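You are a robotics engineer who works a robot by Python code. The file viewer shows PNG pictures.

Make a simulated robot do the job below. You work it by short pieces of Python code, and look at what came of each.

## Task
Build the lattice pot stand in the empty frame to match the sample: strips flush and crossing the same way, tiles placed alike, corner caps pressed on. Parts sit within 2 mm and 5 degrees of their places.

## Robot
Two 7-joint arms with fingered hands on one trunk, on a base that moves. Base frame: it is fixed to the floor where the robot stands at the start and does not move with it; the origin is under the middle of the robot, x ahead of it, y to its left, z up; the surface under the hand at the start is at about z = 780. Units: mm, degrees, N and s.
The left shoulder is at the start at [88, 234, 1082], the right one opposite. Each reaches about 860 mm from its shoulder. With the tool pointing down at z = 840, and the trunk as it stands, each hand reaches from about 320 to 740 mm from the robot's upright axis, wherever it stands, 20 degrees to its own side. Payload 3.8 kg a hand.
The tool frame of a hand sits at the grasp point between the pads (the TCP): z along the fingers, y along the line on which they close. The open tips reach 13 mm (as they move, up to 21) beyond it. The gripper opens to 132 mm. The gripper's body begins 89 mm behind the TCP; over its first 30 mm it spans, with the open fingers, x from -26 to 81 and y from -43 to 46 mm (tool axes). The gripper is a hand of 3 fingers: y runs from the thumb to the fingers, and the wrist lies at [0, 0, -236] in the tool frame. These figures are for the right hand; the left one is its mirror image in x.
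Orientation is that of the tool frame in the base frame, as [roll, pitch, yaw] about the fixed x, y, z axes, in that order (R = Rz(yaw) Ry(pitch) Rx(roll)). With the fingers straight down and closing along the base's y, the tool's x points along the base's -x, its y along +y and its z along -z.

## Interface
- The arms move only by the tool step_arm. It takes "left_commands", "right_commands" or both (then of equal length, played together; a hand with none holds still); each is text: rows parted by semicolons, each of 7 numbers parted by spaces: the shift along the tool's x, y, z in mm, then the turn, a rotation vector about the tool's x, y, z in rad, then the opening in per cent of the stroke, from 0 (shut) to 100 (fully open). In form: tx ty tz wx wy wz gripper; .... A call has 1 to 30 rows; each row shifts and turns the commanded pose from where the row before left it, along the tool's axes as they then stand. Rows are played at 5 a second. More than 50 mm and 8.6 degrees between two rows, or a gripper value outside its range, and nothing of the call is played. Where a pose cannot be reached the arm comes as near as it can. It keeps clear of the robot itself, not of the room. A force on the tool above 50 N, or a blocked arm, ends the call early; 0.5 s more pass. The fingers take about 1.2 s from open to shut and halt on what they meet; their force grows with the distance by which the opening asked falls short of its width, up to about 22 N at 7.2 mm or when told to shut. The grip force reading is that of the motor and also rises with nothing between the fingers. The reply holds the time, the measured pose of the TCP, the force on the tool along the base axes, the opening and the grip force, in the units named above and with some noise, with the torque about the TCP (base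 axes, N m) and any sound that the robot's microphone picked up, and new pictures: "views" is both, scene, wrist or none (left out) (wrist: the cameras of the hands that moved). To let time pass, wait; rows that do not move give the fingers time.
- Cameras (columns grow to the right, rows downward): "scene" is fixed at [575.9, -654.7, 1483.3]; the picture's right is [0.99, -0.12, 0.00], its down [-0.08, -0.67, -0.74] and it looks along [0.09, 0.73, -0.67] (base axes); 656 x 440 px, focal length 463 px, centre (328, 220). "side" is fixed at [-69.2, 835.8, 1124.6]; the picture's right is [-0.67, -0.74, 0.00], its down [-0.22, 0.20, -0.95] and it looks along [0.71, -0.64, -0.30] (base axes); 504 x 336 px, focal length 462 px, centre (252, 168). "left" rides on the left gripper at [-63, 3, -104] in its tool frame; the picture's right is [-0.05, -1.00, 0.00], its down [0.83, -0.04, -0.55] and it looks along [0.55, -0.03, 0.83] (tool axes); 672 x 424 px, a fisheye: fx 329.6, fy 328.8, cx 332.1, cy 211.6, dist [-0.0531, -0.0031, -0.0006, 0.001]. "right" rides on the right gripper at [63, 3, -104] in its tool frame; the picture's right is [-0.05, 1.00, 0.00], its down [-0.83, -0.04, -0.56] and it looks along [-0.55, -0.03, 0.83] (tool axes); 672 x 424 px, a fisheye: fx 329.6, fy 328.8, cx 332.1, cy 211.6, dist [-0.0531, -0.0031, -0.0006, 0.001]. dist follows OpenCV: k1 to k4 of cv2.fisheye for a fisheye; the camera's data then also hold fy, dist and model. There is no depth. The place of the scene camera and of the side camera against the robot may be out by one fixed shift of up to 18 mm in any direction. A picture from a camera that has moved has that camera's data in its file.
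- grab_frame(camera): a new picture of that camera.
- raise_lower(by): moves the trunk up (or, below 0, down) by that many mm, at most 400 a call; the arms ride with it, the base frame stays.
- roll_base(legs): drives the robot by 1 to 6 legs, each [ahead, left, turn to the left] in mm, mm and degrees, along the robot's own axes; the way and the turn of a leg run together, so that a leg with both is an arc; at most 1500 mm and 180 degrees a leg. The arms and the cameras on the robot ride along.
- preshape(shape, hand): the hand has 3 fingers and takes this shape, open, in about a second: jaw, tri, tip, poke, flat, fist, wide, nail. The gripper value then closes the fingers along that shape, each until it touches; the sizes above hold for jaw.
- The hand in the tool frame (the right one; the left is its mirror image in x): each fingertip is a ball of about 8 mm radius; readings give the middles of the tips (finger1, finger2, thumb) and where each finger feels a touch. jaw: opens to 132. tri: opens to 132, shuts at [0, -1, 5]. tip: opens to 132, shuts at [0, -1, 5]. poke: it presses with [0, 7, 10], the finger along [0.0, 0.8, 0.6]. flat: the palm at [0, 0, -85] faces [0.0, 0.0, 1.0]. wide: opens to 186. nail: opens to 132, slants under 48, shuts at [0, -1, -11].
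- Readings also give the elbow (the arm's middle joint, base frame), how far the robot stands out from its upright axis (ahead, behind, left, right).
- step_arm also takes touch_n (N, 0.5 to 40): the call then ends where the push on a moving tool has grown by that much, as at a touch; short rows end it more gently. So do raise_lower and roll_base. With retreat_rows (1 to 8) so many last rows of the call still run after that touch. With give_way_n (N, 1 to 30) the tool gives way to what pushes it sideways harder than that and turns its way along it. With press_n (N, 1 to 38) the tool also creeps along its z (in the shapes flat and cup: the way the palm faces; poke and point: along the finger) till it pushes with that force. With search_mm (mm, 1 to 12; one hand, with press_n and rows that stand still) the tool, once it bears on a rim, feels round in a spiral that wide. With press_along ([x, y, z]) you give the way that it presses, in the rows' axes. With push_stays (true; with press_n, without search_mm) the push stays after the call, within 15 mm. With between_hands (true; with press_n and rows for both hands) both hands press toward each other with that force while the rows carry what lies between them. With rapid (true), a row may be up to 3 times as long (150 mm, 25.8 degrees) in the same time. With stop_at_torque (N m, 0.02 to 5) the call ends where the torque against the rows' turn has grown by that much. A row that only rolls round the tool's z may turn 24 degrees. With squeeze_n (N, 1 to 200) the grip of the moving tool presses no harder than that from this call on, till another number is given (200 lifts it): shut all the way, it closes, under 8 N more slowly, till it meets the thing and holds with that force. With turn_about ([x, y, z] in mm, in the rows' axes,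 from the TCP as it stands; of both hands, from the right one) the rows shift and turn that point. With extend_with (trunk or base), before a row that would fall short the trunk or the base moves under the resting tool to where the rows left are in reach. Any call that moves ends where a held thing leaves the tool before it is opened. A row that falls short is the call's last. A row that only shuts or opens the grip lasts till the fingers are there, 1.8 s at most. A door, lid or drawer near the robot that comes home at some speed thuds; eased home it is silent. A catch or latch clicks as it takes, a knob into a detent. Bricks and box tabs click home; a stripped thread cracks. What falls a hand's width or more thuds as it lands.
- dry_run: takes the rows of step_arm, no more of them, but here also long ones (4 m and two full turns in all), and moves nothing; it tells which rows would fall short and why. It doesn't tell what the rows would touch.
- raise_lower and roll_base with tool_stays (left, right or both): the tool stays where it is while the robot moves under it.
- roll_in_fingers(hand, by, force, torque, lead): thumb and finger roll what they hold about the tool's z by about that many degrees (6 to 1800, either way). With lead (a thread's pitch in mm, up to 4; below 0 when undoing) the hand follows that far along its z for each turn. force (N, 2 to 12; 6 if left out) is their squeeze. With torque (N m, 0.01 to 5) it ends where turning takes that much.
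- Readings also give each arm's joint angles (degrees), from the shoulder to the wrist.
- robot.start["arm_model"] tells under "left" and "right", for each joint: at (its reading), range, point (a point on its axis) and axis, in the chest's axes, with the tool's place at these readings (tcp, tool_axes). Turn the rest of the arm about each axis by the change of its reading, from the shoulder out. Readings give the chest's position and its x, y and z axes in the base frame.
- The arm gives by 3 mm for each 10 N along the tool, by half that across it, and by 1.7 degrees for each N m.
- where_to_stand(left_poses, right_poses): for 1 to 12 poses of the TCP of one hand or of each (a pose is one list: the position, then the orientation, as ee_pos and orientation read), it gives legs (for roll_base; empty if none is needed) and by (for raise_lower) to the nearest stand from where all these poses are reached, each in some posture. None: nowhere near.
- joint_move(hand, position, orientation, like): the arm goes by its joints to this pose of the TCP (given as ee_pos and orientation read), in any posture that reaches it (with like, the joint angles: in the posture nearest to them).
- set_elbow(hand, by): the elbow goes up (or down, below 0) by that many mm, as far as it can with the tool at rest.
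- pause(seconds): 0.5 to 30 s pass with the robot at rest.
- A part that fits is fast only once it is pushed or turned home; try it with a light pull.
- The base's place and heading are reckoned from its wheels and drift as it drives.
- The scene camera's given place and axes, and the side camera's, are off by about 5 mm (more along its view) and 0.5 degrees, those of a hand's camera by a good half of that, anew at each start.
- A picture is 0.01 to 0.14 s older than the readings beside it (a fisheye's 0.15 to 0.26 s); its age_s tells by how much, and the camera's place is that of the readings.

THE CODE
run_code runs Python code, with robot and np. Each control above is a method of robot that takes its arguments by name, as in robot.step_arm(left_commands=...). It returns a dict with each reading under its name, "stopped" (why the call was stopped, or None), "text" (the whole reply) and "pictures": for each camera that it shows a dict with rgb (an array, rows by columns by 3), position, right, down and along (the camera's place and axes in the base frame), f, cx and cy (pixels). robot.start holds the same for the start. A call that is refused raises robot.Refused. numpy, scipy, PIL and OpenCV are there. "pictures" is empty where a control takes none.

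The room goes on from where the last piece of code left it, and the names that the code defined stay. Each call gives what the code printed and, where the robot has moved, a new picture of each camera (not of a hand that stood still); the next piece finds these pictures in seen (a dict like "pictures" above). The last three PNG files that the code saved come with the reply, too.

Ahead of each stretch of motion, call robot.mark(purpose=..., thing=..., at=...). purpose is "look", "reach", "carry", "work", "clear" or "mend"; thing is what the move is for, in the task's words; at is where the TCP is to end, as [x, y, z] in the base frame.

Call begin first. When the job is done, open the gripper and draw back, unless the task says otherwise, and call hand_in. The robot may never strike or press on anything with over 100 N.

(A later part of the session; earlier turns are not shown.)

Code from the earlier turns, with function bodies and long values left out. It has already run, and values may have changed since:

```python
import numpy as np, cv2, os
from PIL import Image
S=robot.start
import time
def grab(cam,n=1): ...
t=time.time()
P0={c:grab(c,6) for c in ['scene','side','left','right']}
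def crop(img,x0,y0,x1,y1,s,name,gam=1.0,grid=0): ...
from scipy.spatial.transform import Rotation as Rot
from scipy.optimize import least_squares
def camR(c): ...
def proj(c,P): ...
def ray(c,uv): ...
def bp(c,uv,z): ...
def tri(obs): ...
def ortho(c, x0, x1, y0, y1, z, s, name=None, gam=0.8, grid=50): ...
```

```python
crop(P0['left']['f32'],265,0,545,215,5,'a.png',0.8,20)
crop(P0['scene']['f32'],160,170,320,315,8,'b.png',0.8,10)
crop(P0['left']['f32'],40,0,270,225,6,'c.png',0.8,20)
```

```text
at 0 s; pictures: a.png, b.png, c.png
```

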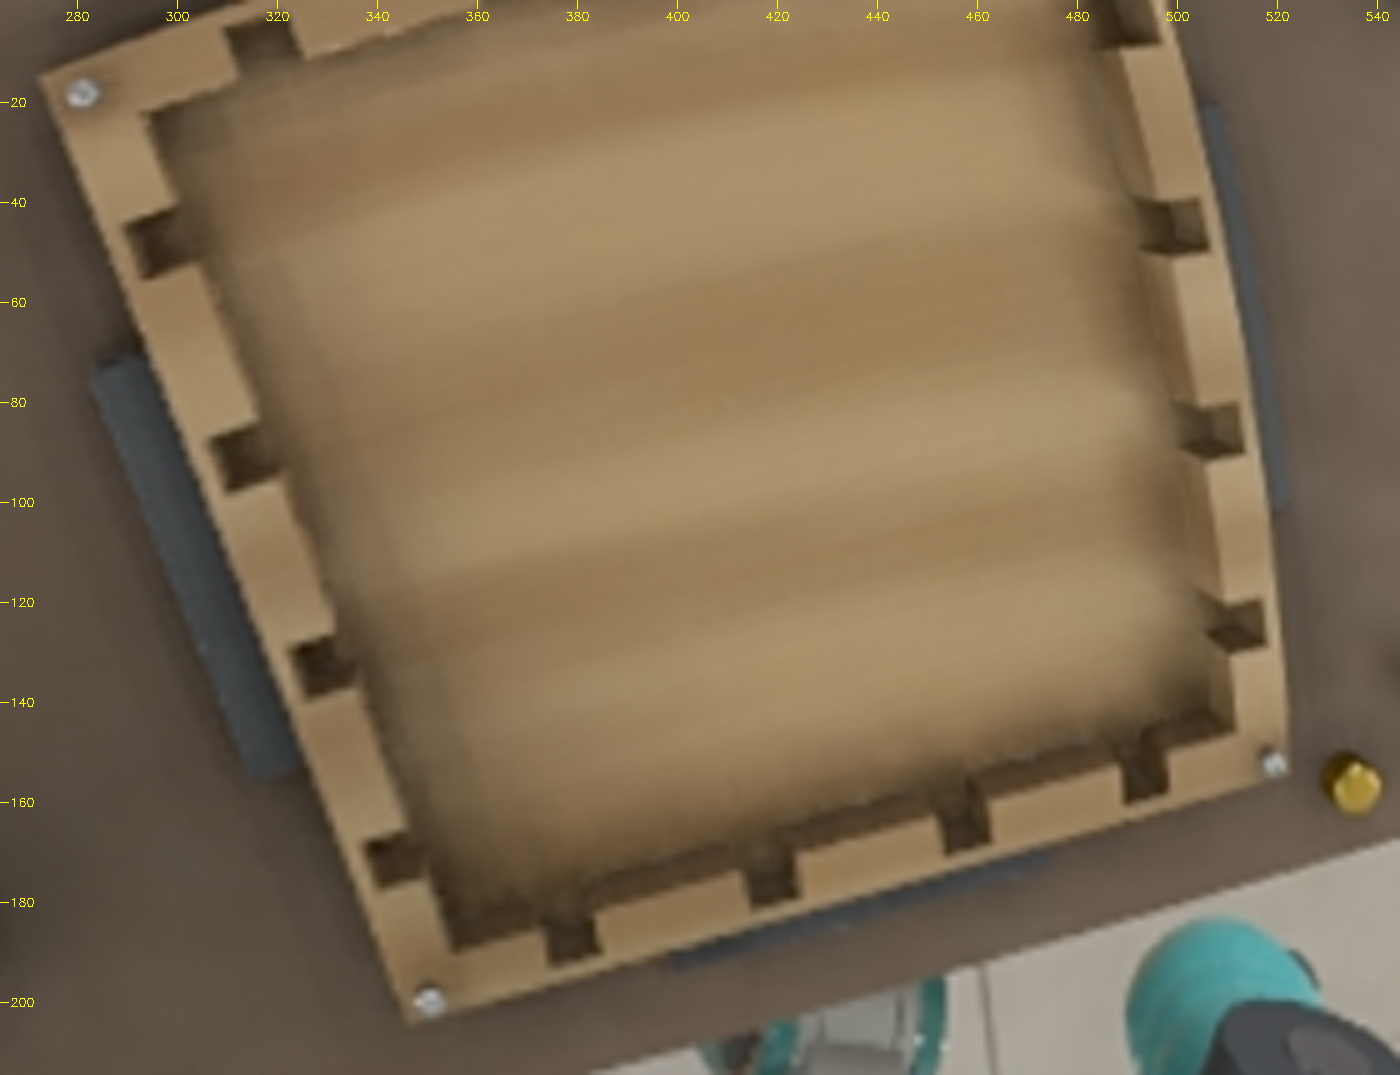

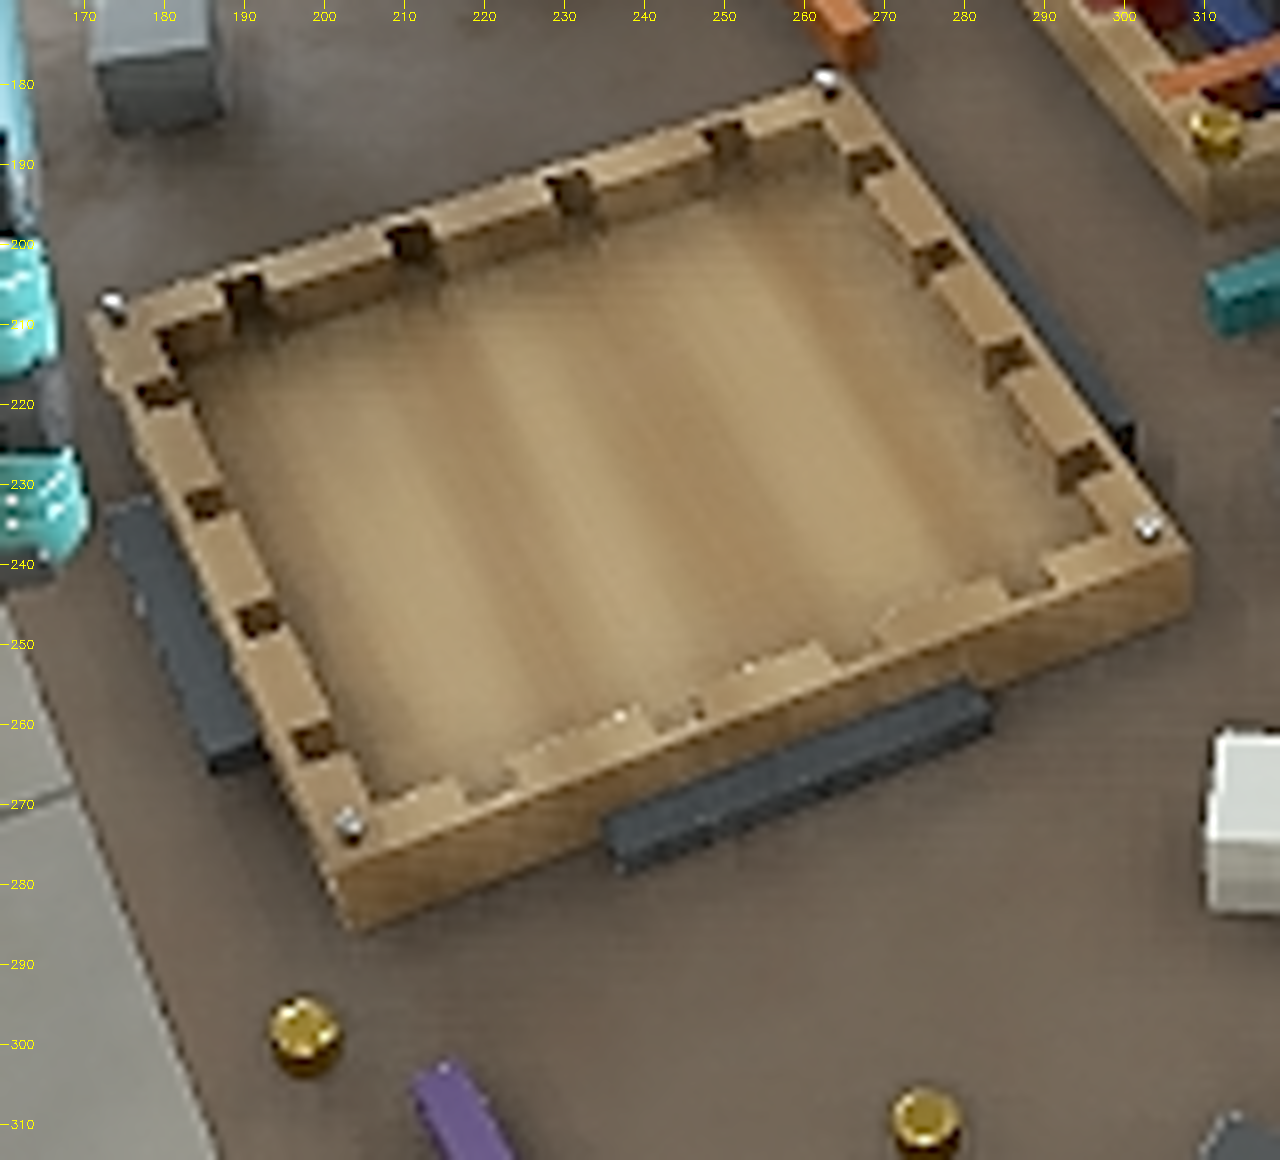

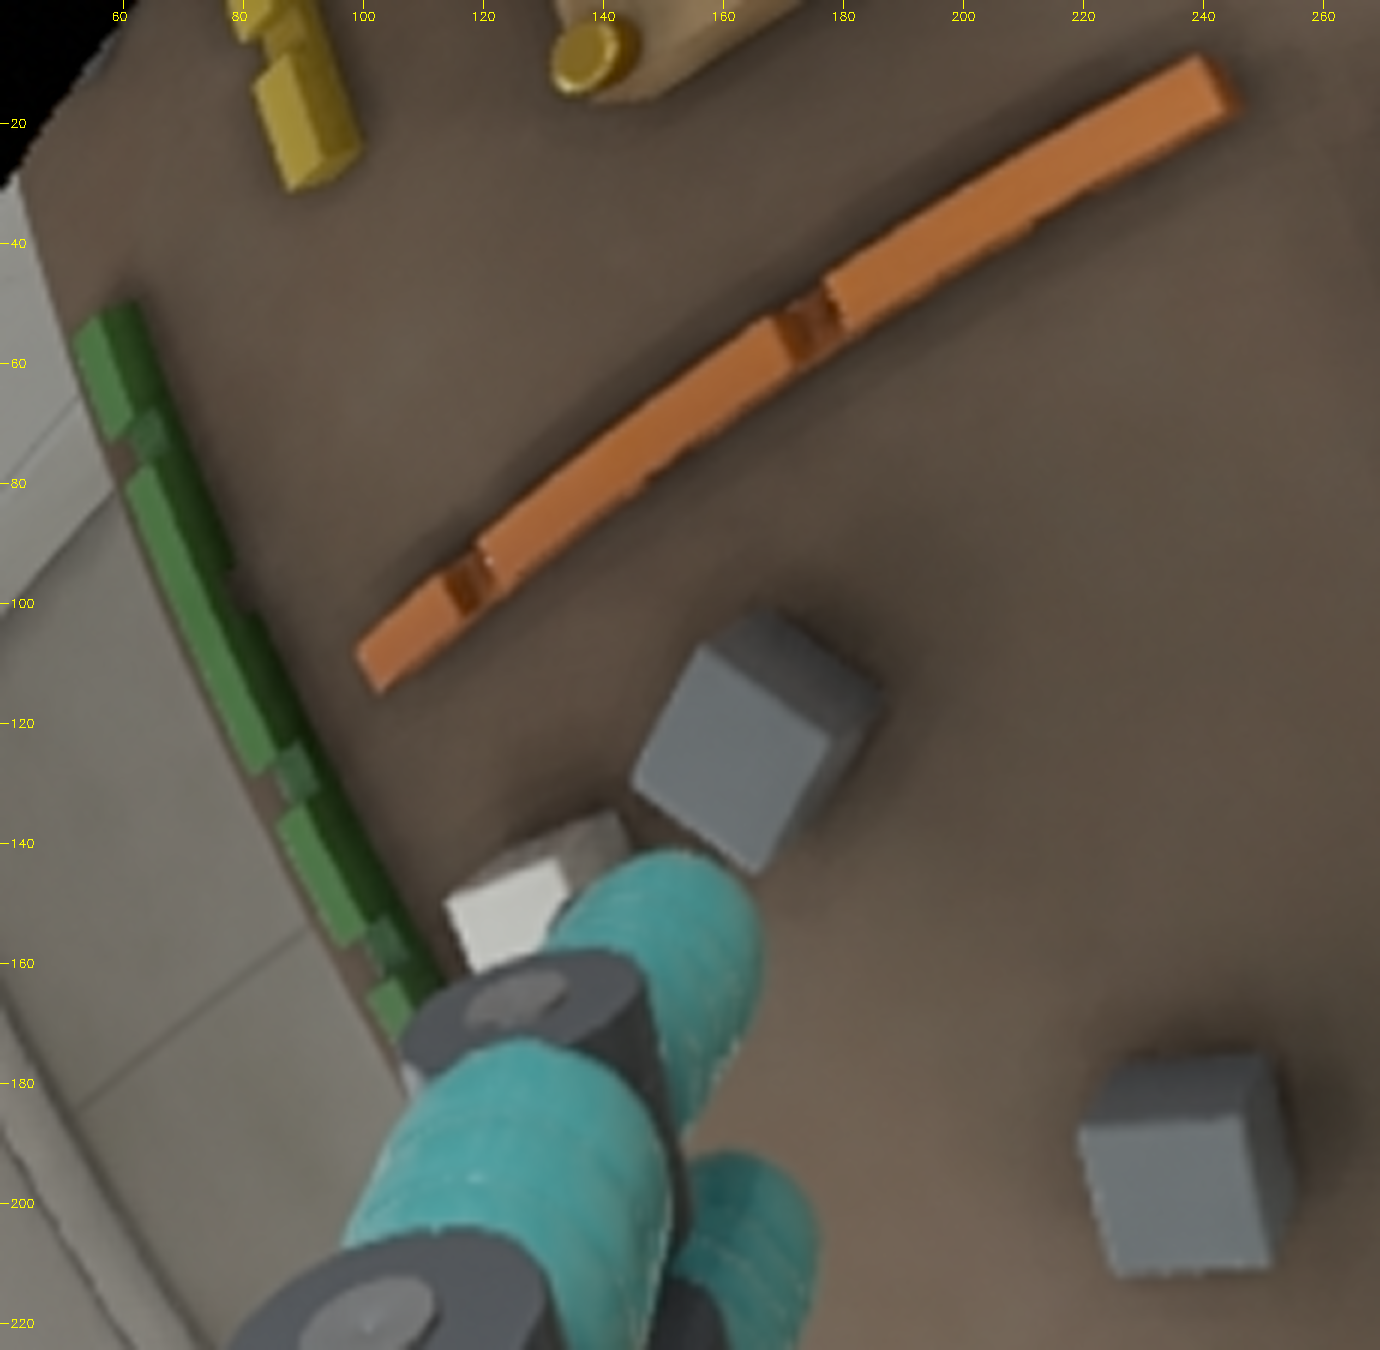

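```python
crop(P0['side']['f32'],60,190,300,300,6,'a.png',0.8,10)
crop(P0['scene']['f32'],180,95,360,195,8,'b.png',0.8,10)
crop(P0['left']['f32'],520,0,672,175,7,'c.png',0.8,10)
L,Rr,Sc,Sd=P0['left'],P0['right'],P0['scene'],P0['side']
OBS={'pFL':{'left':(280.9,18.1),'scene':(262.75,179.4),'right':(572.2,151.5),'side':(287.7,187.9)},
'pNL':{'left':(350.5,199.7),'scene':(173.5,207.4),'right':(550.5,21.5),'side':(400.7,205.5)},
'pNR':{'left':(519.3,152.3),'scene':(203.1,272.25),'right':(417.8,57.8),'side':(416.9,172.3)},
'pFR':{'scene':(303,235),'right':(462.2,196.8),'side':(321.3,160.3)},
'cap1':{'left':(536.1,157.1),'scene':(197.5,297.75),'right':(378.2,46.8)}}
for k,o in OBS.items():
    if 'left' in o: print(k,'hands',tri([(P0[c],o[c]) for c in ('left','right')]))
    if 'side' in o: print(k,'fixed',tri([(P0[c],o[c]) for c in ('scene','side')]))
```

```text
pFL hands (array([515.61025638, 233.01737036, 799.73355961]), [array([ 0.9, -1.6]), array([ 0.6, -0.9])])
pFL fixed (array([524.13040335, 214.46104419, 820.63166999]), [array([-2.3,  2.4]), array([-3.2, -2.3])])
pNL hands (array([314.09289039, 150.75203937, 803.46182916]), [array([ 1.2, -2.1]), array([ 1.1, -1.1])])
pNL fixed (array([325.87289618, 139.26354684, 821.06107126]), [array([-4.4,  2.2]), array([-5.8, -1.8])])
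pNR hands (array([394.57080669, -50.46085453, 805.31892383]), [array([ 0.8, -1.1]), array([ 0.6, -1.2])])
pNR fixed (array([404.09908478, -57.36373518, 820.91634946]), [array([-4.8,  2.6]), array([-4.7, -1.2])])
pFR fixed (array([602.06546597,  18.42326189, 821.03961533]), [array([-2.5,  2.6]), array([-2.7, -1.7])])
cap1 hands (array([384.00954899, -95.89473789, 785.22591547]), [array([ 0.5, -0.7]), array([ 0.4, -0.8])])
at 0 s; pictures: a.png, b.png, c.png
```

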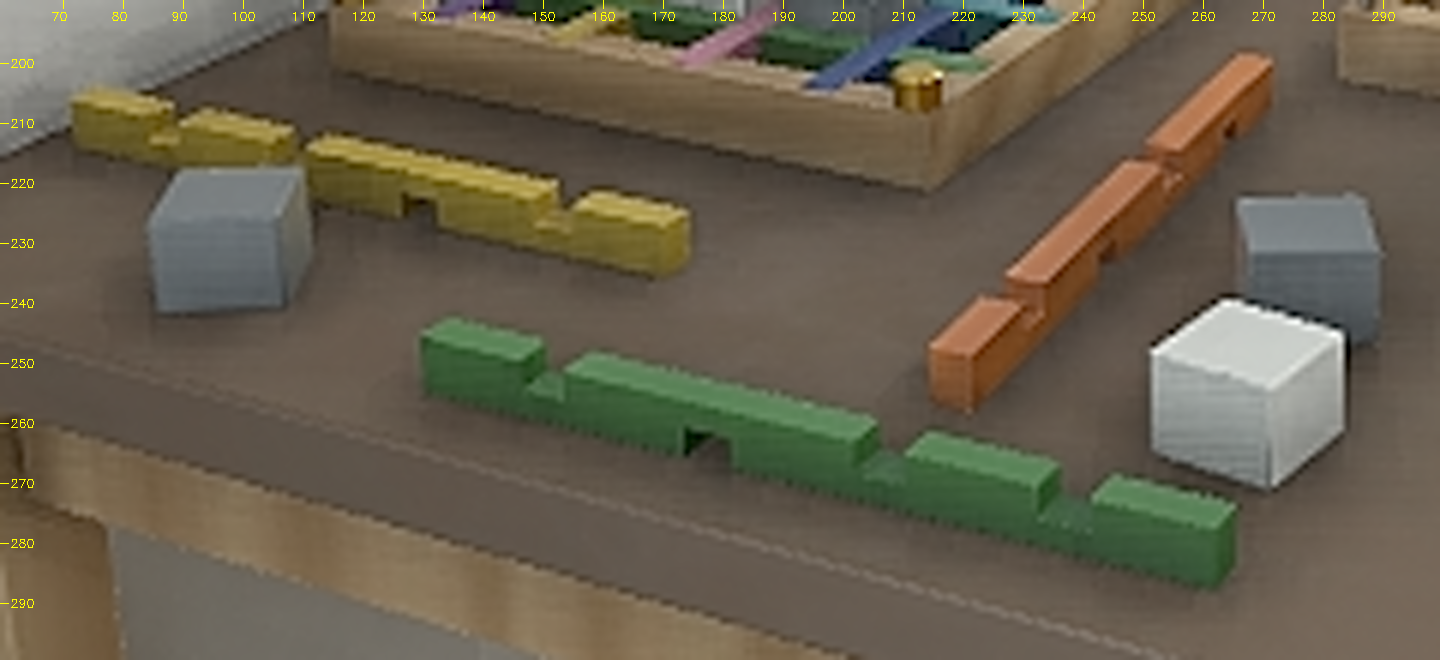

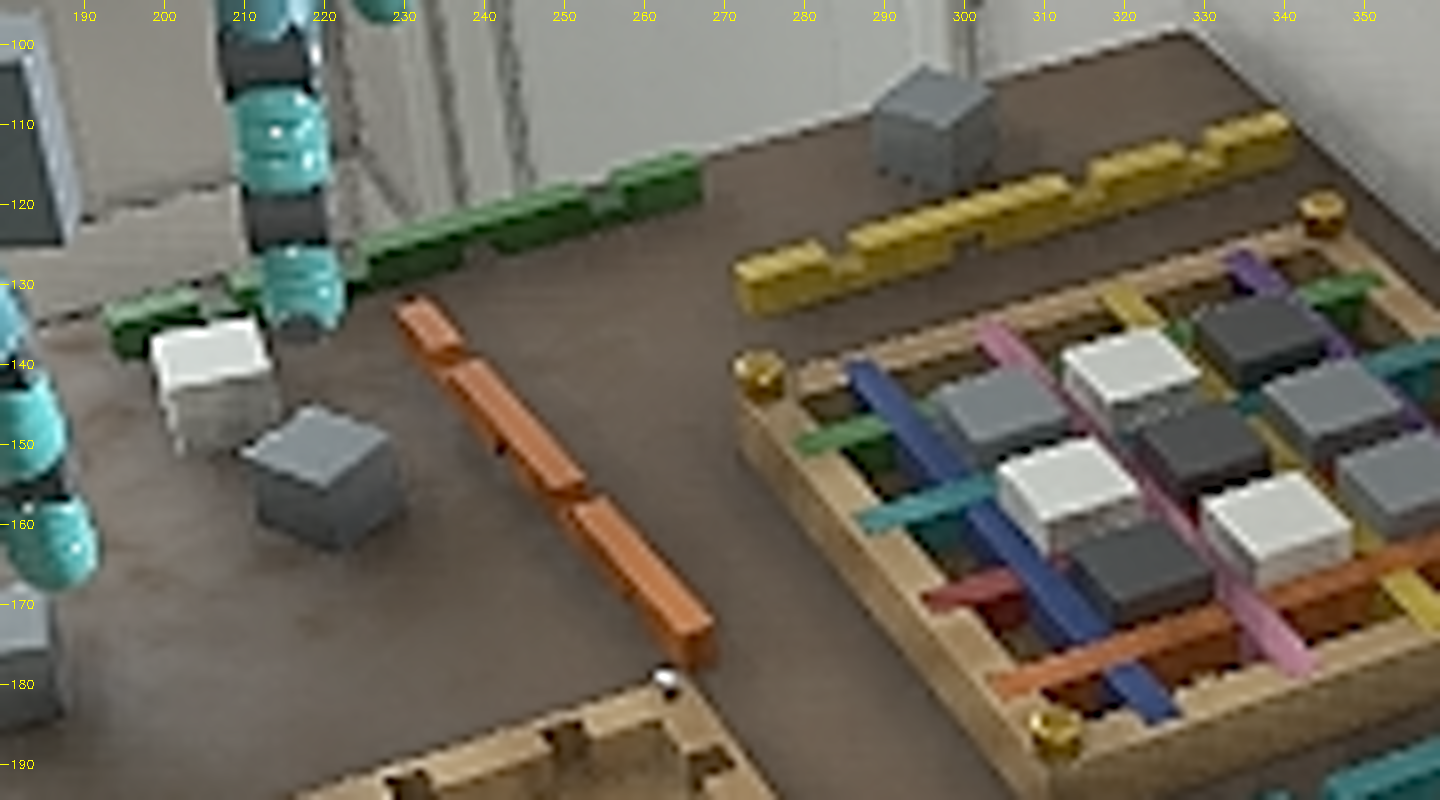

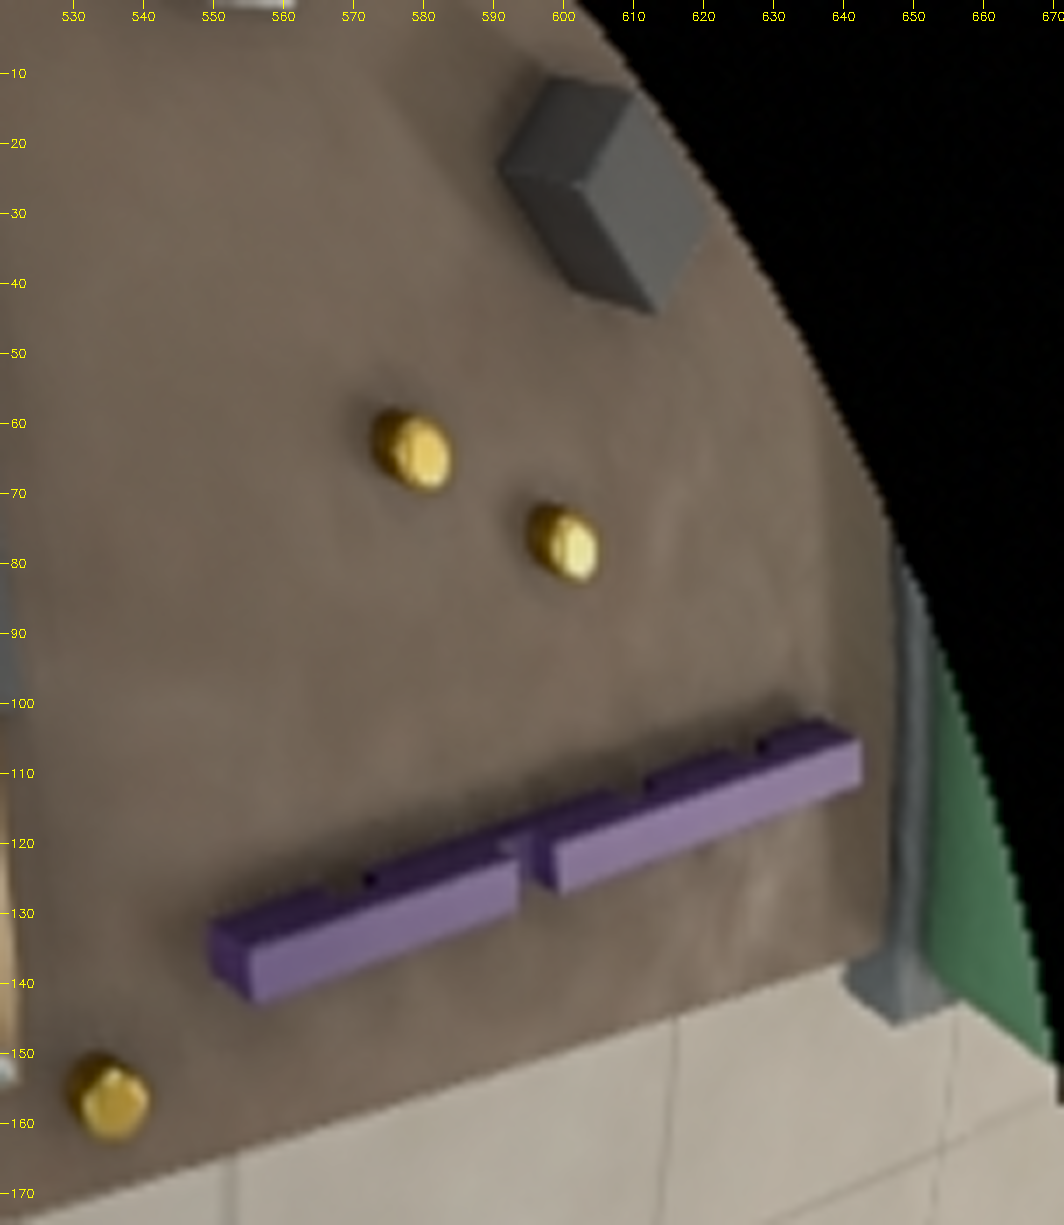

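```python
def px(x0,y0,s): return lambda X,Y:(x0+X/s-0.5,y0+Y/s-0.5)
sd=px(60,190,6); lf=px(40,0,6); sc=px(180,95,8); lf2=px(520,0,7); rt=px(200,0,3); sc2=px(150,90,3); sc3=px(330,180,6); sd2=px(200,110,5); sc4=px(160,170,8)
OBS.update({
'oLF':{'side':sd(929,345),'left':lf(356,652),'scene':sc(423,296)},
'oLN':{'side':sd(968,353),'left':lf(377,693),'scene':sc(394,305)},
'oRF':{'side':sd(1238,54),'left':lf(1200,55),'scene':sc(712,624)},
'oRN':{'side':sd(1272,57),'left':lf(1222,110),'scene':sc(682,635)},
'g2a':{'side':sd(1243,254),'left':lf(632,779),'scene':sc(312,406)},
'g2b':{'side':sd(1236,199),'left':lf(700,649),'scene':sc(390,436)},
'g2c':{'side':sd(1364,196),'left':lf(829,738),'scene':sc(325,484)},
'g2d':{'side':sd(1381,250),'left':lf(754,875),'scene':sc(243,455)},
'scNL':{'side':sd(918,68),'left':lf(585,60),'scene':sc(759,366)},
'grF':{'side':sd(452,318),'left':lf(100,315),'scene':sc(700,158)},
'pLF':{'left':lf2(250,948),'right':rt(498,231),'scene':sc2(202,639)},
'pLN':{'left':lf2(255,1004),'right':rt(487,206),'scene':sc2(186,646)},
'pRF':{'left':lf2(861,739),'right':rt(68,470),'scene':sc2(364,928)},
'pRN':{'left':lf2(861,783),'right':rt(56,447),'scene':sc2(345,937)},
'cap2':{'left':lf2(428,455),'right':rt(446,460),'scene':sc4(926,1116),'side':sd2(926,256)},
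'cap3':{'left':lf2(578,548),'right':rt(332,456),'scene':sc2(372,730),'side':sd2(987,239)},
'cap4':{'right':rt(795,944),'scene':sc3(646,156),'side':sd2(68,198)},
'signR':{'right':rt(492,927),'scene':sc3(474,524),'side':sd2(538,62)},
'signL':{'right':rt(767,812),'scene':sc3(151,226),'side':sd2(455,124)},
'fNR':{'left':(522.5,154.5),'right':rt(620,157),'scene':sc4(350,872),'side':sd2(1102,325)},
})
def adj(c,d):
    q=dict(c); R=Rot.from_rotvec(np.radians(d[3:6])).as_matrix()@np.eye(3)
    M=camR(c).T@R   # columns: axes
    U,_,Vt=np.linalg.svd(M); M=U@Vt
    q['position']=np.asarray(c['position'])+camR(c).T@d[:3]; q['right'],q['down'],q['along']=M.T
    return q
names=list(OBS); cams=['scene','side','left','right']
X0=np.array([tri([(P0[c],u) for c,u in OBS[k].items()])[0] for k in names])
def res(x):
    D=x[:24].reshape(4,6); sh=x[24:27]; X=x[27:].reshape(-1,3); r=[]
    C={c:adj(P0[c],D[i]) for i,c in enumerate(cams)}
    for c in('scene','side'): C[c]['position']=C[c]['position']+sh
    for k,p in zip(names,X):
        for c,u in OBS[k].items(): r+=list((proj(C[c],p)-u)/0.5)
    r+=list((D[:2]/[3,3,6,.3,.3,.3]).ravel())+list((D[2:]/[1.7,1.7,2.5,.2,.2,.2]).ravel())+list(sh/10)
    i=names.index
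    for grp in (['pFL','pNL','pNR','pFR'],['oLF','oLN','oRF','oRN','grF','pLF','pLN','pRF','pRN'],['cap1','cap2','cap3','cap4']):
        z=X[[i(g) for g in grp],2]; r+=list((z-z.mean())/0.3)
    return np.array(r)
s=least_squares(res,np.r_[np.zeros(27),X0.ravel()],loss='soft_l1')
np.set_printoptions(precision=2,suppress=True,linewidth=160)
print(s.x[:24].reshape(4,6),s.x[24:27],np.sqrt(np.mean(s.fun**2)))
XX=dict(zip(names,s.x[27:].reshape(-1,3)))
for k in names: print(k,XX[k])
D0=s.x[:24].reshape(4,6); sh0=s.x[24:27]
C0={c:adj(P0[c],D0[i]) for i,c in enumerate(cams)}
for c in('scene','side'): C0[c]['position']=C0[c]['position']+sh0
n=np.linalg.norm
print(n(XX['pFL']-XX['pNL']),n(XX['pFL']-XX['pFR']),n(XX['pNR']-XX['pNL']),n(XX['oLF']-XX['oRF']),n(XX['oLF']-XX['oLN']),n(XX['g2a']-XX['g2b']),n(XX['g2c']-XX['g2b']))
```

```text
[[ -2.15   0.05 -16.15  -0.3   -0.38  -0.22]
 [ -2.94   1.7    2.02   0.19  -0.07   0.07]
 [  2.57  -0.23   1.68  -0.02  -0.03  -0.11]
 [  1.73   0.67  -1.62   0.02   0.33   0.02]] [ -5.68  12.22 -10.22] 0.7042051501111702
pFL [512.84 229.97 809.67]
pNL [315.08 150.22 809.68]
pNR [394.95 -47.8  809.67]
pFR [592.83  31.58 809.66]
cap1 [384.71 -92.62 789.97]
oLF [429.96 473.68 795.72]
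oLN [420.03 469.11 795.72]
oRF [525.76 274.99 795.6 ]
oRN [515.36 270.69 795.67]
g2a [398.84 394.23 806.43]
g2b [424.42 373.1  807.22]
g2c [404.63 346.52 807.07]
g2d [377.31 367.51 806.9 ]
scNL [544.   388.3  814.31]
grF [525.39 553.5  795.61]
pLF [ 422.5  -110.39  795.61]
pLN [ 411.99 -114.96  795.65]
pRF [ 517.14 -307.88  795.68]
pRN [ 506.49 -311.66  795.65]
cap2 [ 528.05 -134.75  790.05]
cap3 [ 523.76 -185.37  790.02]
cap4 [904.75 112.38 789.98]
signR [ 773.25 -117.27  853.99]
signL [698.66  25.98 853.39]
fNR [390.34 -58.77 802.81]
213.23538552457765 213.90458198629335 213.53183287737698 220.57701433323157 10.931335721427791 33.17906056846707 33.1422930174243
at 0 s; pictures: none, as the robot has not moved
```

```python
lib = r'''
from scipy.ndimage import map_coordinates, gaussian_filter1d
DIM=dict(z0=779.,L=220.,W=11.,H=17.,nw=12.5,p=47.,ts=33.,th=28.,So=231.,Si=199.,Ss=222.,sw=12.5,fh=24.,cr=8.,ch=11.,ps=213.5,pr=3.,ph=7.)
# notch pattern along the strip's own +x (1 = notch on top)
PAT=dict(red=[1,1,1,1],yellow=[1,0,1,1],green=[1,1,0,1],blue=[1,0,1,0],orange=[0,1,0,1],purple=[0,0,1,0],teal=[0,1,0,0],pink=[0,0,0,0])
def strip_model(name,D):
    L,W,H,nw,p=[D[k] for k in('L','W','H','nw','p')]; pat=PAT[name]
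    cs=[(i-1.5)*p for i in range(4)]
    top=[(-L/2,H)];bot=[(-L/2,0)];B=[];x=-L/2
    for c,t in zip(cs,pat):
        a,b=c-nw/2,c+nw/2
        B.append([x,-W/2,0,a,W/2,H]); x=b
        if t: top+=[(a,H),(a,H/2),(b,H/2),(b,H)]; B.append([a,-W/2,0,b,W/2,H/2])
        else: bot+=[(a,0),(a,H/2),(b,H/2),(b,0)]; B.append([a,-W/2,H/2,b,W/2,H])
    B.append([x,-W/2,0,L/2,W/2,H]); top.append((L/2,H)); bot.append((L/2,0))
    pr=top+bot[::-1]; E=[]
    for i in range(len(pr)):
        a,b=pr[i],pr[(i+1)%len(pr)]
        for y in(-W/2,W/2): E.append([a[0],y,a[1],b[0],y,b[1]])
        E.append([a[0],-W/2,a[1],a[0],W/2,a[1]])
    return np.array(E),np.array(B)
def box_model(sx,sy,h):
    c=[(-sx/2,-sy/2),(sx/2,-sy/2),(sx/2,sy/2),(-sx/2,sy/2)];E=[]
    for i in range(4):
        a,b=c[i],c[(i+1)%4]
        E+=[[*a,h,*b,h],[*a,0,*b,0],[*a,0,*a,h]]
    return np.array(E),np.array([[-sx/2,-sy/2,0,sx/2,sy/2,h]])
def frame_model(D):
    So,Si,Ss,sw,p,h=[D[k] for k in('So','Si','Ss','sw','p','fh')]
    E=[[So/2,-So/2,h,So/2,So/2,h],[So/2,So/2,0,So/2,So/2,h]]
    y=-Si/2;B=[[Ss/2,-So/2,0,So/2,So/2,h]]
    for i in range(4):
        a,b=(i-1.5)*p-sw/2,(i-1.5)*p+sw/2
        E+=[[Si/2,y,h,Si/2,a,h],[Si/2,a,h,Ss/2,a,h],[Ss/2,a,h,Ss/2,b,h],[Ss/2,b,h,Si/2,b,h]]
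        B.append([Si/2,y,0,Ss/2,a,h]); y=b
    E.append([Si/2,y,h,Si/2,Si/2,h]); B.append([Si/2,y,0,Ss/2,So/2,h])
    E=np.array(E);B=np.array(B);EE=[];BB=[]
    for k in range(4):
        R=np.round(Rot.from_euler('z',90*k,degrees=True).as_matrix())
        EE.append(np.c_[E[:,:3]@R.T,E[:,3:]@R.T]); a,b=B[:,:3]@R.T,B[:,3:]@R.T
        BB.append(np.c_[np.minimum(a,b),np.maximum(a,b)])
    return np.vstack(EE),np.vstack(BB)
def model(name,D):
    if name in PAT: return strip_model(name,D)
    if name in('frame','sample'): return frame_model(D)
    return box_model(D['ts'],D['ts'],D['th'])
def Rz(a): 
    a=np.radians(a); return np.array([[np.cos(a),-np.sin(a),0],[np.sin(a),np.cos(a),0],[0,0,1]])
def place(pose,D):
    # pose: x,y,yaw[,dz[,roll,pitch]]
    R=Rz(pose[2]); dz=pose[3] if len(pose)>3 else 0
    if len(pose)>4: R=R@Rot.from_euler('xy',pose[4:6],degrees=True).as_matrix()
    return R,np.array([pose[0],pose[1],D['z0']+dz])
def occluded(cpos,P,occ):
    o=np.zeros(len(P),bool)
    for R,t,B in occ:
        a=(P-t)@R; c=(cpos-t)@R; d=c-a; d=d/np.linalg.norm(d,axis=1,keepdims=True); d[np.abs(d)<1e-9]=1e-9
        lo=B[:,:3]+0.03; hi=B[:,3:]-0.03
        t0=(lo[None]-a[:,None])/d[:,None]; t1=(hi[None]-a[:,None])/d[:,None]
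        tn=np.minimum(t0,t1).max(-1); tf=np.maximum(t0,t1).min(-1)
        o|=((tf>tn)&(tf>0.05)).any(1)
    return o
def samples(c,name,pose,D,occ,step=3.,nobottom=False):
    E,B=model(name,D); R,t=place(pose,D); idx=[];fr=[]
    a=proj(c,E[:,:3]@R.T+t); b=proj(c,E[:,3:]@R.T+t); ln=np.linalg.norm(a-b,axis=1)
    for i,l in enumerate(ln):
        if l<3.5 or not np.isfinite(l): continue
        if nobottom and E[i,2]==0 and E[i,5]==0: continue
        n=int(min(60,max(1,(l-3)//step+1))); m=min(0.5,2./l)
        f=np.linspace(m,1-m,n) if n>1 else np.array([0.5])
        idx+=[i]*n; fr+=list(f)
    idx=np.array(idx,int);fr=np.array(fr)
    if len(idx)==0: return idx,fr,np.zeros((0,2)),np.zeros((0,2))
    Pl=E[idx,:3]+(E[idx,3:]-E[idx,:3])*fr[:,None]; P=Pl@R.T+t
    dv=(E[idx,3:]-E[idx,:3])@R.T; dv/=np.linalg.norm(dv,axis=1,keepdims=True)
    uv=proj(c,P); tg=proj(c,P+0.2*dv)-uv; tg/=np.linalg.norm(tg,axis=1,keepdims=True)
    h,w=c['rgb'].shape[:2]
    ok=(uv[:,0]>3)&(uv[:,0]<w-4)&(uv[:,1]>3)&(uv[:,1]<h-4)&~occluded(c['position'],P,occ)&((P-c['position'])@c['along']>1)
    if 'mask' in c:
        u=np.clip(np.round(uv).astype(int),0,[w-1,h-1]); ok&=~c['mask'][u[:,1],u[:,0]]
    return idx[ok],fr[ok],uv[ok],np.c_[-tg[ok,1],tg[ok,0]]
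def find_edges(c,uv,nr,rng,thr=3.):
    im=c.get('f32',c['rgb']).astype(np.float32)
    s=np.arange(-rng-2,rng+2.01,0.25); tg=np.c_[nr[:,1],-nr[:,0]]; pr=0
    for k in(-0.8,0,0.8):
        Q=uv[:,None]+nr[:,None]*s[None,:,None]+k*tg[:,None]
        pr=pr+cv2.remap(im,Q[...,0].astype(np.float32),Q[...,1].astype(np.float32),cv2.INTER_CUBIC)/3
    g=np.linalg.norm(gaussian_filter1d(pr,2.2,axis=1,order=1),axis=2)*4
    pk=np.zeros_like(g,bool); pk[:,1:-1]=(g[:,1:-1]>=g[:,:-2])&(g[:,1:-1]>g[:,2:]); pk&=(np.abs(s)<=rng)[None]
    sc=np.where(pk,np.sqrt(g)*np.exp(-0.5*(s/(rng*0.7))**2)[None],0); j=np.clip(sc.argmax(1),1,len(s)-2); i=np.arange(len(j))
    a,b,d=g[i,j-1],g[i,j],g[i,j+1]; off=s[j]+0.25*0.5*(a-d)/np.minimum(a-2*b+d,-1e-6)
    ok=(sc.max(1)>0)&(b>thr)
    return uv+nr*off[:,None],ok,b
def getocc(poses,D): return [(*place(p,D),model(k,D)[1]) for k,p in poses.items()]
def overlay(c,poses,D,box,s,name,gam=0.8,occ=None):
    x0,y0,x1,y1=box
    im=cv2.resize(c.get('f32',c['rgb']).astype(np.float32)[y0:y1,x0:x1],None,fx=s,fy=s,interpolation=cv2.INTER_CUBIC)
    im=np.ascontiguousarray(np.clip(255*(np.clip(im,0,255)/255)**gam,0,255).astype(np.uint8))
    if occ is None: occ=getocc(poses,D)
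    for k,p in poses.items():
        _,_,uv,_=samples(c,k,p,D,occ,step=2.)
        for u in uv: cv2.circle(im,(int(round(((u[0]-x0+0.5)*s-0.5)*4)),int(round(((u[1]-y0+0.5)*s-0.5)*4))),4,(255,255,0),-1,cv2.LINE_AA,2)
    if name: Image.fromarray(im).save(name)
    return im
'''
exec(lib)
POSE=dict(frame=[454,91,22],sample=[683,329,22],
 orange=[472.8,372.1,-64.4+180], purple=[464.5,-211.2,115.5], green=[423,508,22],yellow=[637,512,22],teal=[720,172,22],
 red=[852,35,110],pink=[807,25,110],blue=[735,-220,20],
 g1=[312,283,0],g2=[401.3,370.3,51],g3=[617,556,40],w1=[368,430,18],w2=[615,-62,-5],w3=[873,-118,25],d1=[653,58,20],d2=[598,-181,-30],d3=[947,-92,30])
PAT['orange']=[0,1,0,1]  # +x points to the left (+v) as it lies now
ortho(C0['scene'],250,1000,-350,650,795.6,1.4,'a.png')
ortho(C0['scene'],250,1000,-350,650,807,1.4,'b.png');
```

```text
at 0 s; pictures: a.png, b.png
```

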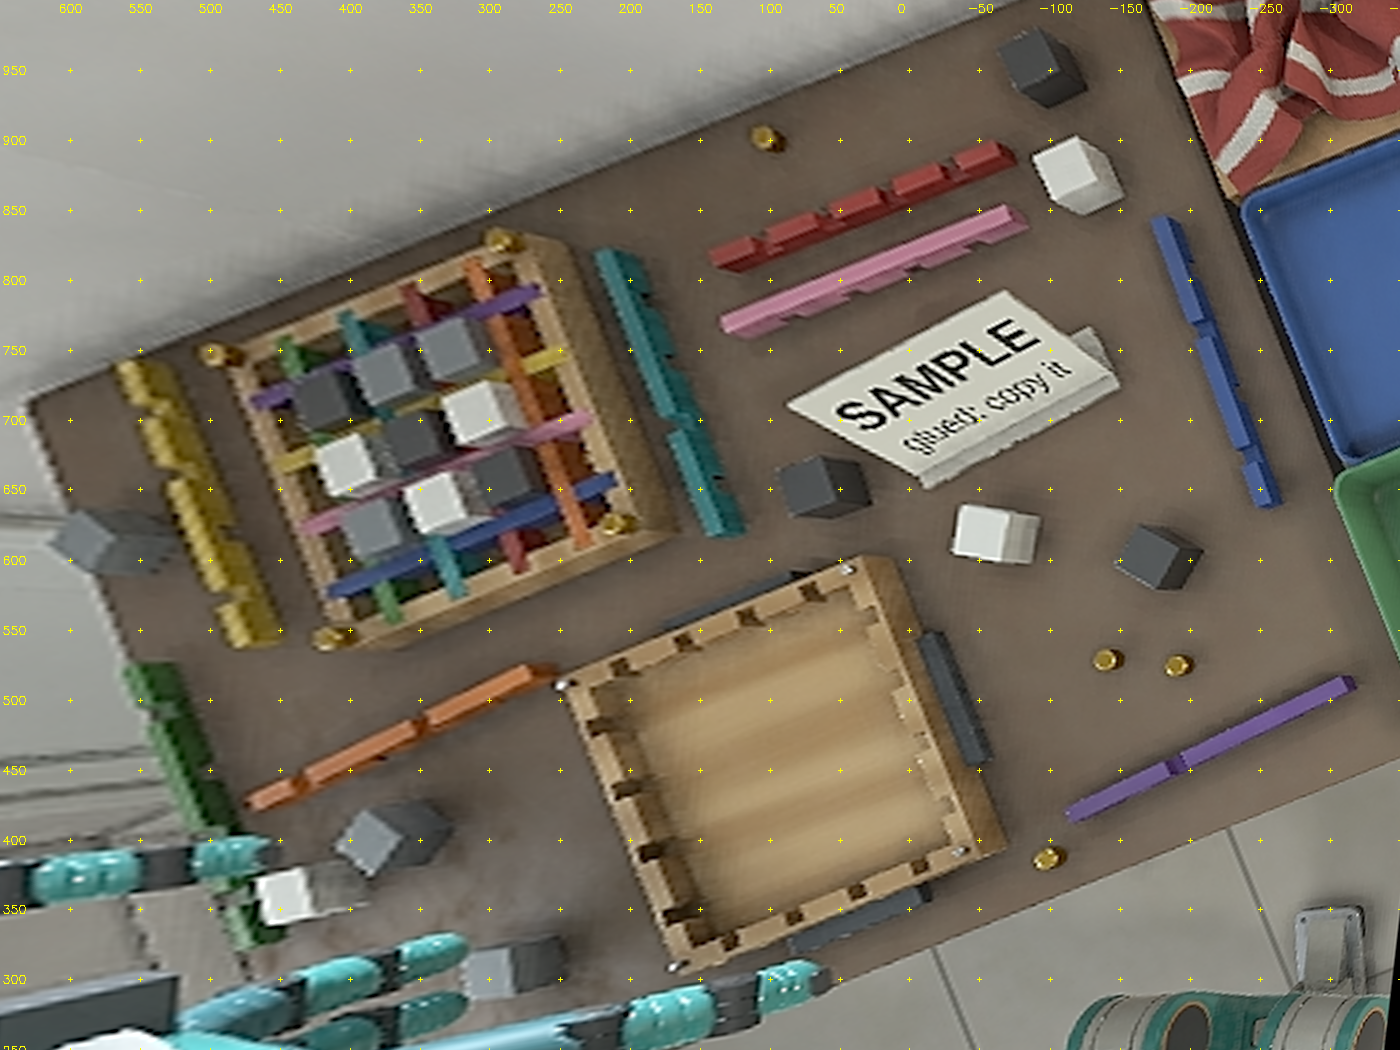

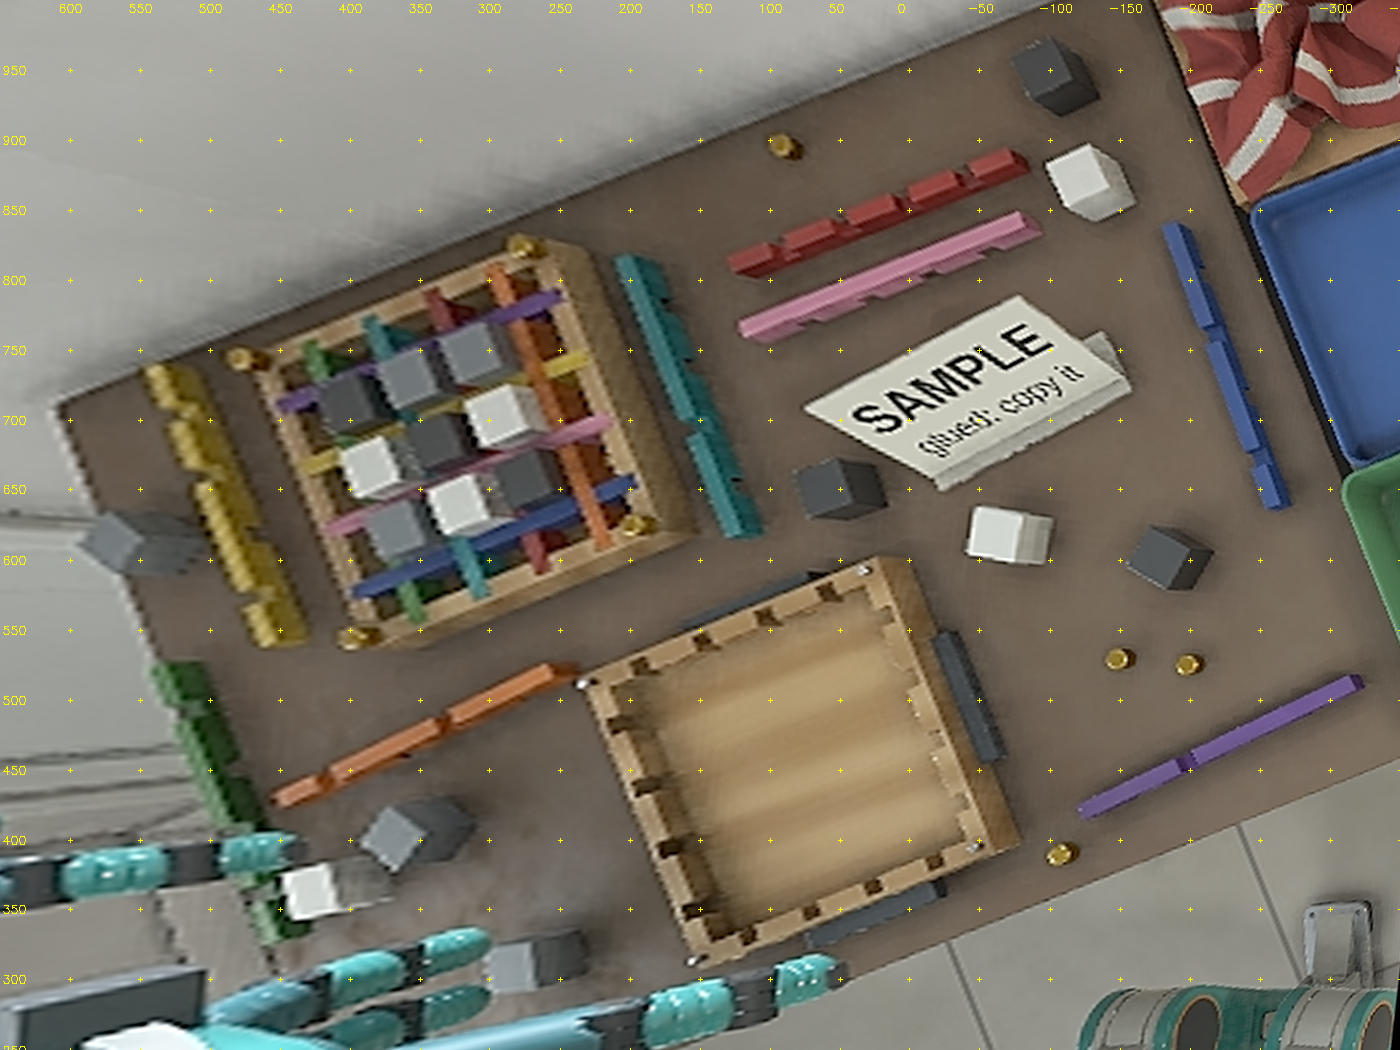

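```python
POSE=dict(frame=[454,91,22],sample=[683,329,22],
 orange=[472.8,372.1,115.6], purple=[464.5,-211.2,115.5], green=[424,519.6,21.8],yellow=[640,522.5,22],teal=[719.7,179.3,21.7],
 red=[858.3,38.2,110.4],pink=[810,32,111.4],blue=[742.5,-216,20.2],
 g1=[308.6,284,2],g2=[401.3,370.3,51],g3=[610.7,570,52],w1=[362,429,12],w2=[620.7,-60.7,-8],w3=[873.6,-119,25],d1=[650,63.6,20],d2=[601.4,-178,-28],d3=[950.7,-94,30])
def polymask(shape,polys):
    m=np.zeros(shape[:2],np.uint8)
    for p in polys: cv2.fillPoly(m,[np.array(p,np.int32)],1)
    return m>0
def black(c):
    return cv2.dilate((c['rgb'].max(2)<8).astype(np.uint8),np.ones((9,9),np.uint8))>0
P0['scene']['mask']=polymask((440,656),[[(0,0),(195,0),(195,170),(172,175),(172,245),(0,245)],[(204,90),(225,90),(225,139),(210,139)],[(332,252),(354,215),(410,266),(403,295),(383,305)]])
P0['side']['mask']=polymask((336,504),[[(289,134),(308,120),(324,148),(308,165),(297,157)]])
P0['left']['mask']=black(P0['left'])|polymask((424,672),[[(60,424),(80,215),(105,165),(150,138),(170,150),(180,215),(220,424)]])
P0['right']['mask']=black(P0['right'])|polymask((424,672),[[(430,424),(482,260),(474,190),(484,140),(505,132),(546,160),(575,215),(560,424)],[(610,168),(672,195),(672,240),(610,190)],[(345,259),(436,219),(457,272),(362,311)]])
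def jointfit(rng,dims,prior=True):
    global D0,sh0,C0
    keys=[k for k in POSE if k!='sample']
    def mk(Dc,sh):
        C={c:adj(P0[c],Dc[i]) for i,c in enumerate(cams)}
        for c in('scene','side'): C[c]['position']=C[c]['position']+sh
        return C
    C=mk(D0,sh0); occ=getocc(POSE,DIM); M=[]
    for c in cams:
        for k in keys:
            idx,fr,uv,nr=samples(C[c],k,POSE[k],DIM,occ)
            if len(idx)==0: continue
            m,ok,b=find_edges(C[c],uv,nr,rng)
            if ok.sum(): M.append((c,k,idx[ok],fr[ok],m[ok],nr[ok]))
    def res(x):
        Dc=x[:24].reshape(4,6); sh=x[24:27]; D=dict(DIM); D.update(zip(dims,x[27:27+len(dims)])); ps=dict(zip(keys,x[27+len(dims):].reshape(-1,3)))
        C=mk(Dc,sh); EE={k:model(k,D)[0] for k in keys}; r=[]
        for c,k,idx,fr,m,nr in M:
            E=EE[k]; R,t=place(ps[k],D); P=(E[idx,:3]+(E[idx,3:]-E[idx,:3])*fr[:,None])@R.T+t
            r.append(((proj(C[c],P)-m)*nr).sum(1)/0.5)
        r+=[3*(Dc[:2]/[3,3,6,.3,.3,.3]).ravel(),3*(Dc[2:]/[1.7,1.7,2.5,.2,.2,.2]).ravel(),3*sh/10]
        return np.concatenate(r)
    def loss(z):
        o=np.array([np.log1p(z),1/(1+z),-1/(1+z)**2]); o[0,-27:]=z[-27:];o[1,-27:]=1;o[2,-27:]=0; return o
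    x0=np.r_[D0.ravel(),sh0,[DIM[d] for d in dims],np.ravel([POSE[k] for k in keys])]
    x=x0.copy()
    for it in range(4):
        r=res(x); w=1/np.sqrt(1+r**2); w[-27:]=1
        if it==0: J=np.array([(res(x+1e-3*e)-r)/1e-3 for e in np.eye(len(x))]).T
        x=x-np.linalg.lstsq(J*w[:,None],r*w,rcond=None)[0]
    D0=x[:24].reshape(4,6); sh0=x[24:27]; DIM.update(zip(dims,x[27:27+len(dims)])); POSE.update(zip(keys,x[27+len(dims):].reshape(-1,3))); C0=mk(D0,sh0)
    print(rng,len(r),np.median(np.abs(res(x)))*0.5)
alld=['z0','L','W','H','nw','p','ts','th','So','Si','Ss','sw','fh']
for rng,d in((3,['z0','p','So','Si','Ss']),(2.5,alld),(2,alld),(1.5,alld),(1.5,alld),(1.2,alld)): jointfit(rng,d)
print({k:round(float(v),2) for k,v in DIM.items()}); print(D0,sh0)
for k,v in POSE.items(): print(k,np.round(v,1))
overlay(C0['scene'],POSE,DIM,(160,95,510,415),4,'a.png')
overlay(C0['left'],POSE,DIM,(40,0,660,220),2.5,'b.png')
overlay(C0['side'],POSE,DIM,(60,120,440,295),4,'c.png');
```

```text
3 4596 0.2360357267672657
2.5 4597 0.13936613039883416
2 4581 0.13563494025984896
1.5 4522 0.1291768972417142
1.5 4518 0.12931746933014168
1.2 4423 0.12555096448987857
{'z0': 781.28, 'L': 218.63, 'W': 12.01, 'H': 15.09, 'nw': 12.95, 'p': 47.98, 'ts': 34.16, 'th': 26.75, 'So': 228.23, 'Si': 197.77, 'Ss': 219.87, 'sw': 12.59, 'fh': 23.04, 'cr': 8.0, 'ch': 11.0, 'ps': 213.5, 'pr': 3.0, 'ph': 7.0}
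[[ -3.19   0.76 -10.76  -0.21  -0.36  -0.29]
 [ -4.14   1.79   3.41   0.08  -0.09   0.09]
 [  2.46  -0.21   1.94   0.05   0.14  -0.09]
 [  2.23   0.8   -1.69   0.03   0.22  -0.09]] [-5.42  8.81 -7.92]
frame [454.1  90.2  22. ]
sample [683 329  22]
orange [473.2 370.3 115.6]
purple [ 464.9 -211.6  115.7]
green [423.  514.8  22.6]
yellow [640.1 518.1  22.9]
teal [719.4 178.5  22. ]
red [854.4  39.4 111.4]
pink [807.8  31.8 111.6]
blue [ 742.  -214.8   20.3]
g1 [308.4 284.2   6.8]
g2 [401.7 368.3  51.9]
g3 [613.1 570.2  54.1]
w1 [363.2 426.7  14.9]
w2 [618.3 -60.9 -10.8]
w3 [ 874.  -119.6   24.8]
d1 [651.3  61.6  17.7]
d2 [ 601.6 -177.6  -29.2]
d3 [951.  -93.6  27. ]
at 0 s; pictures: a.png, b.png, c.png
```

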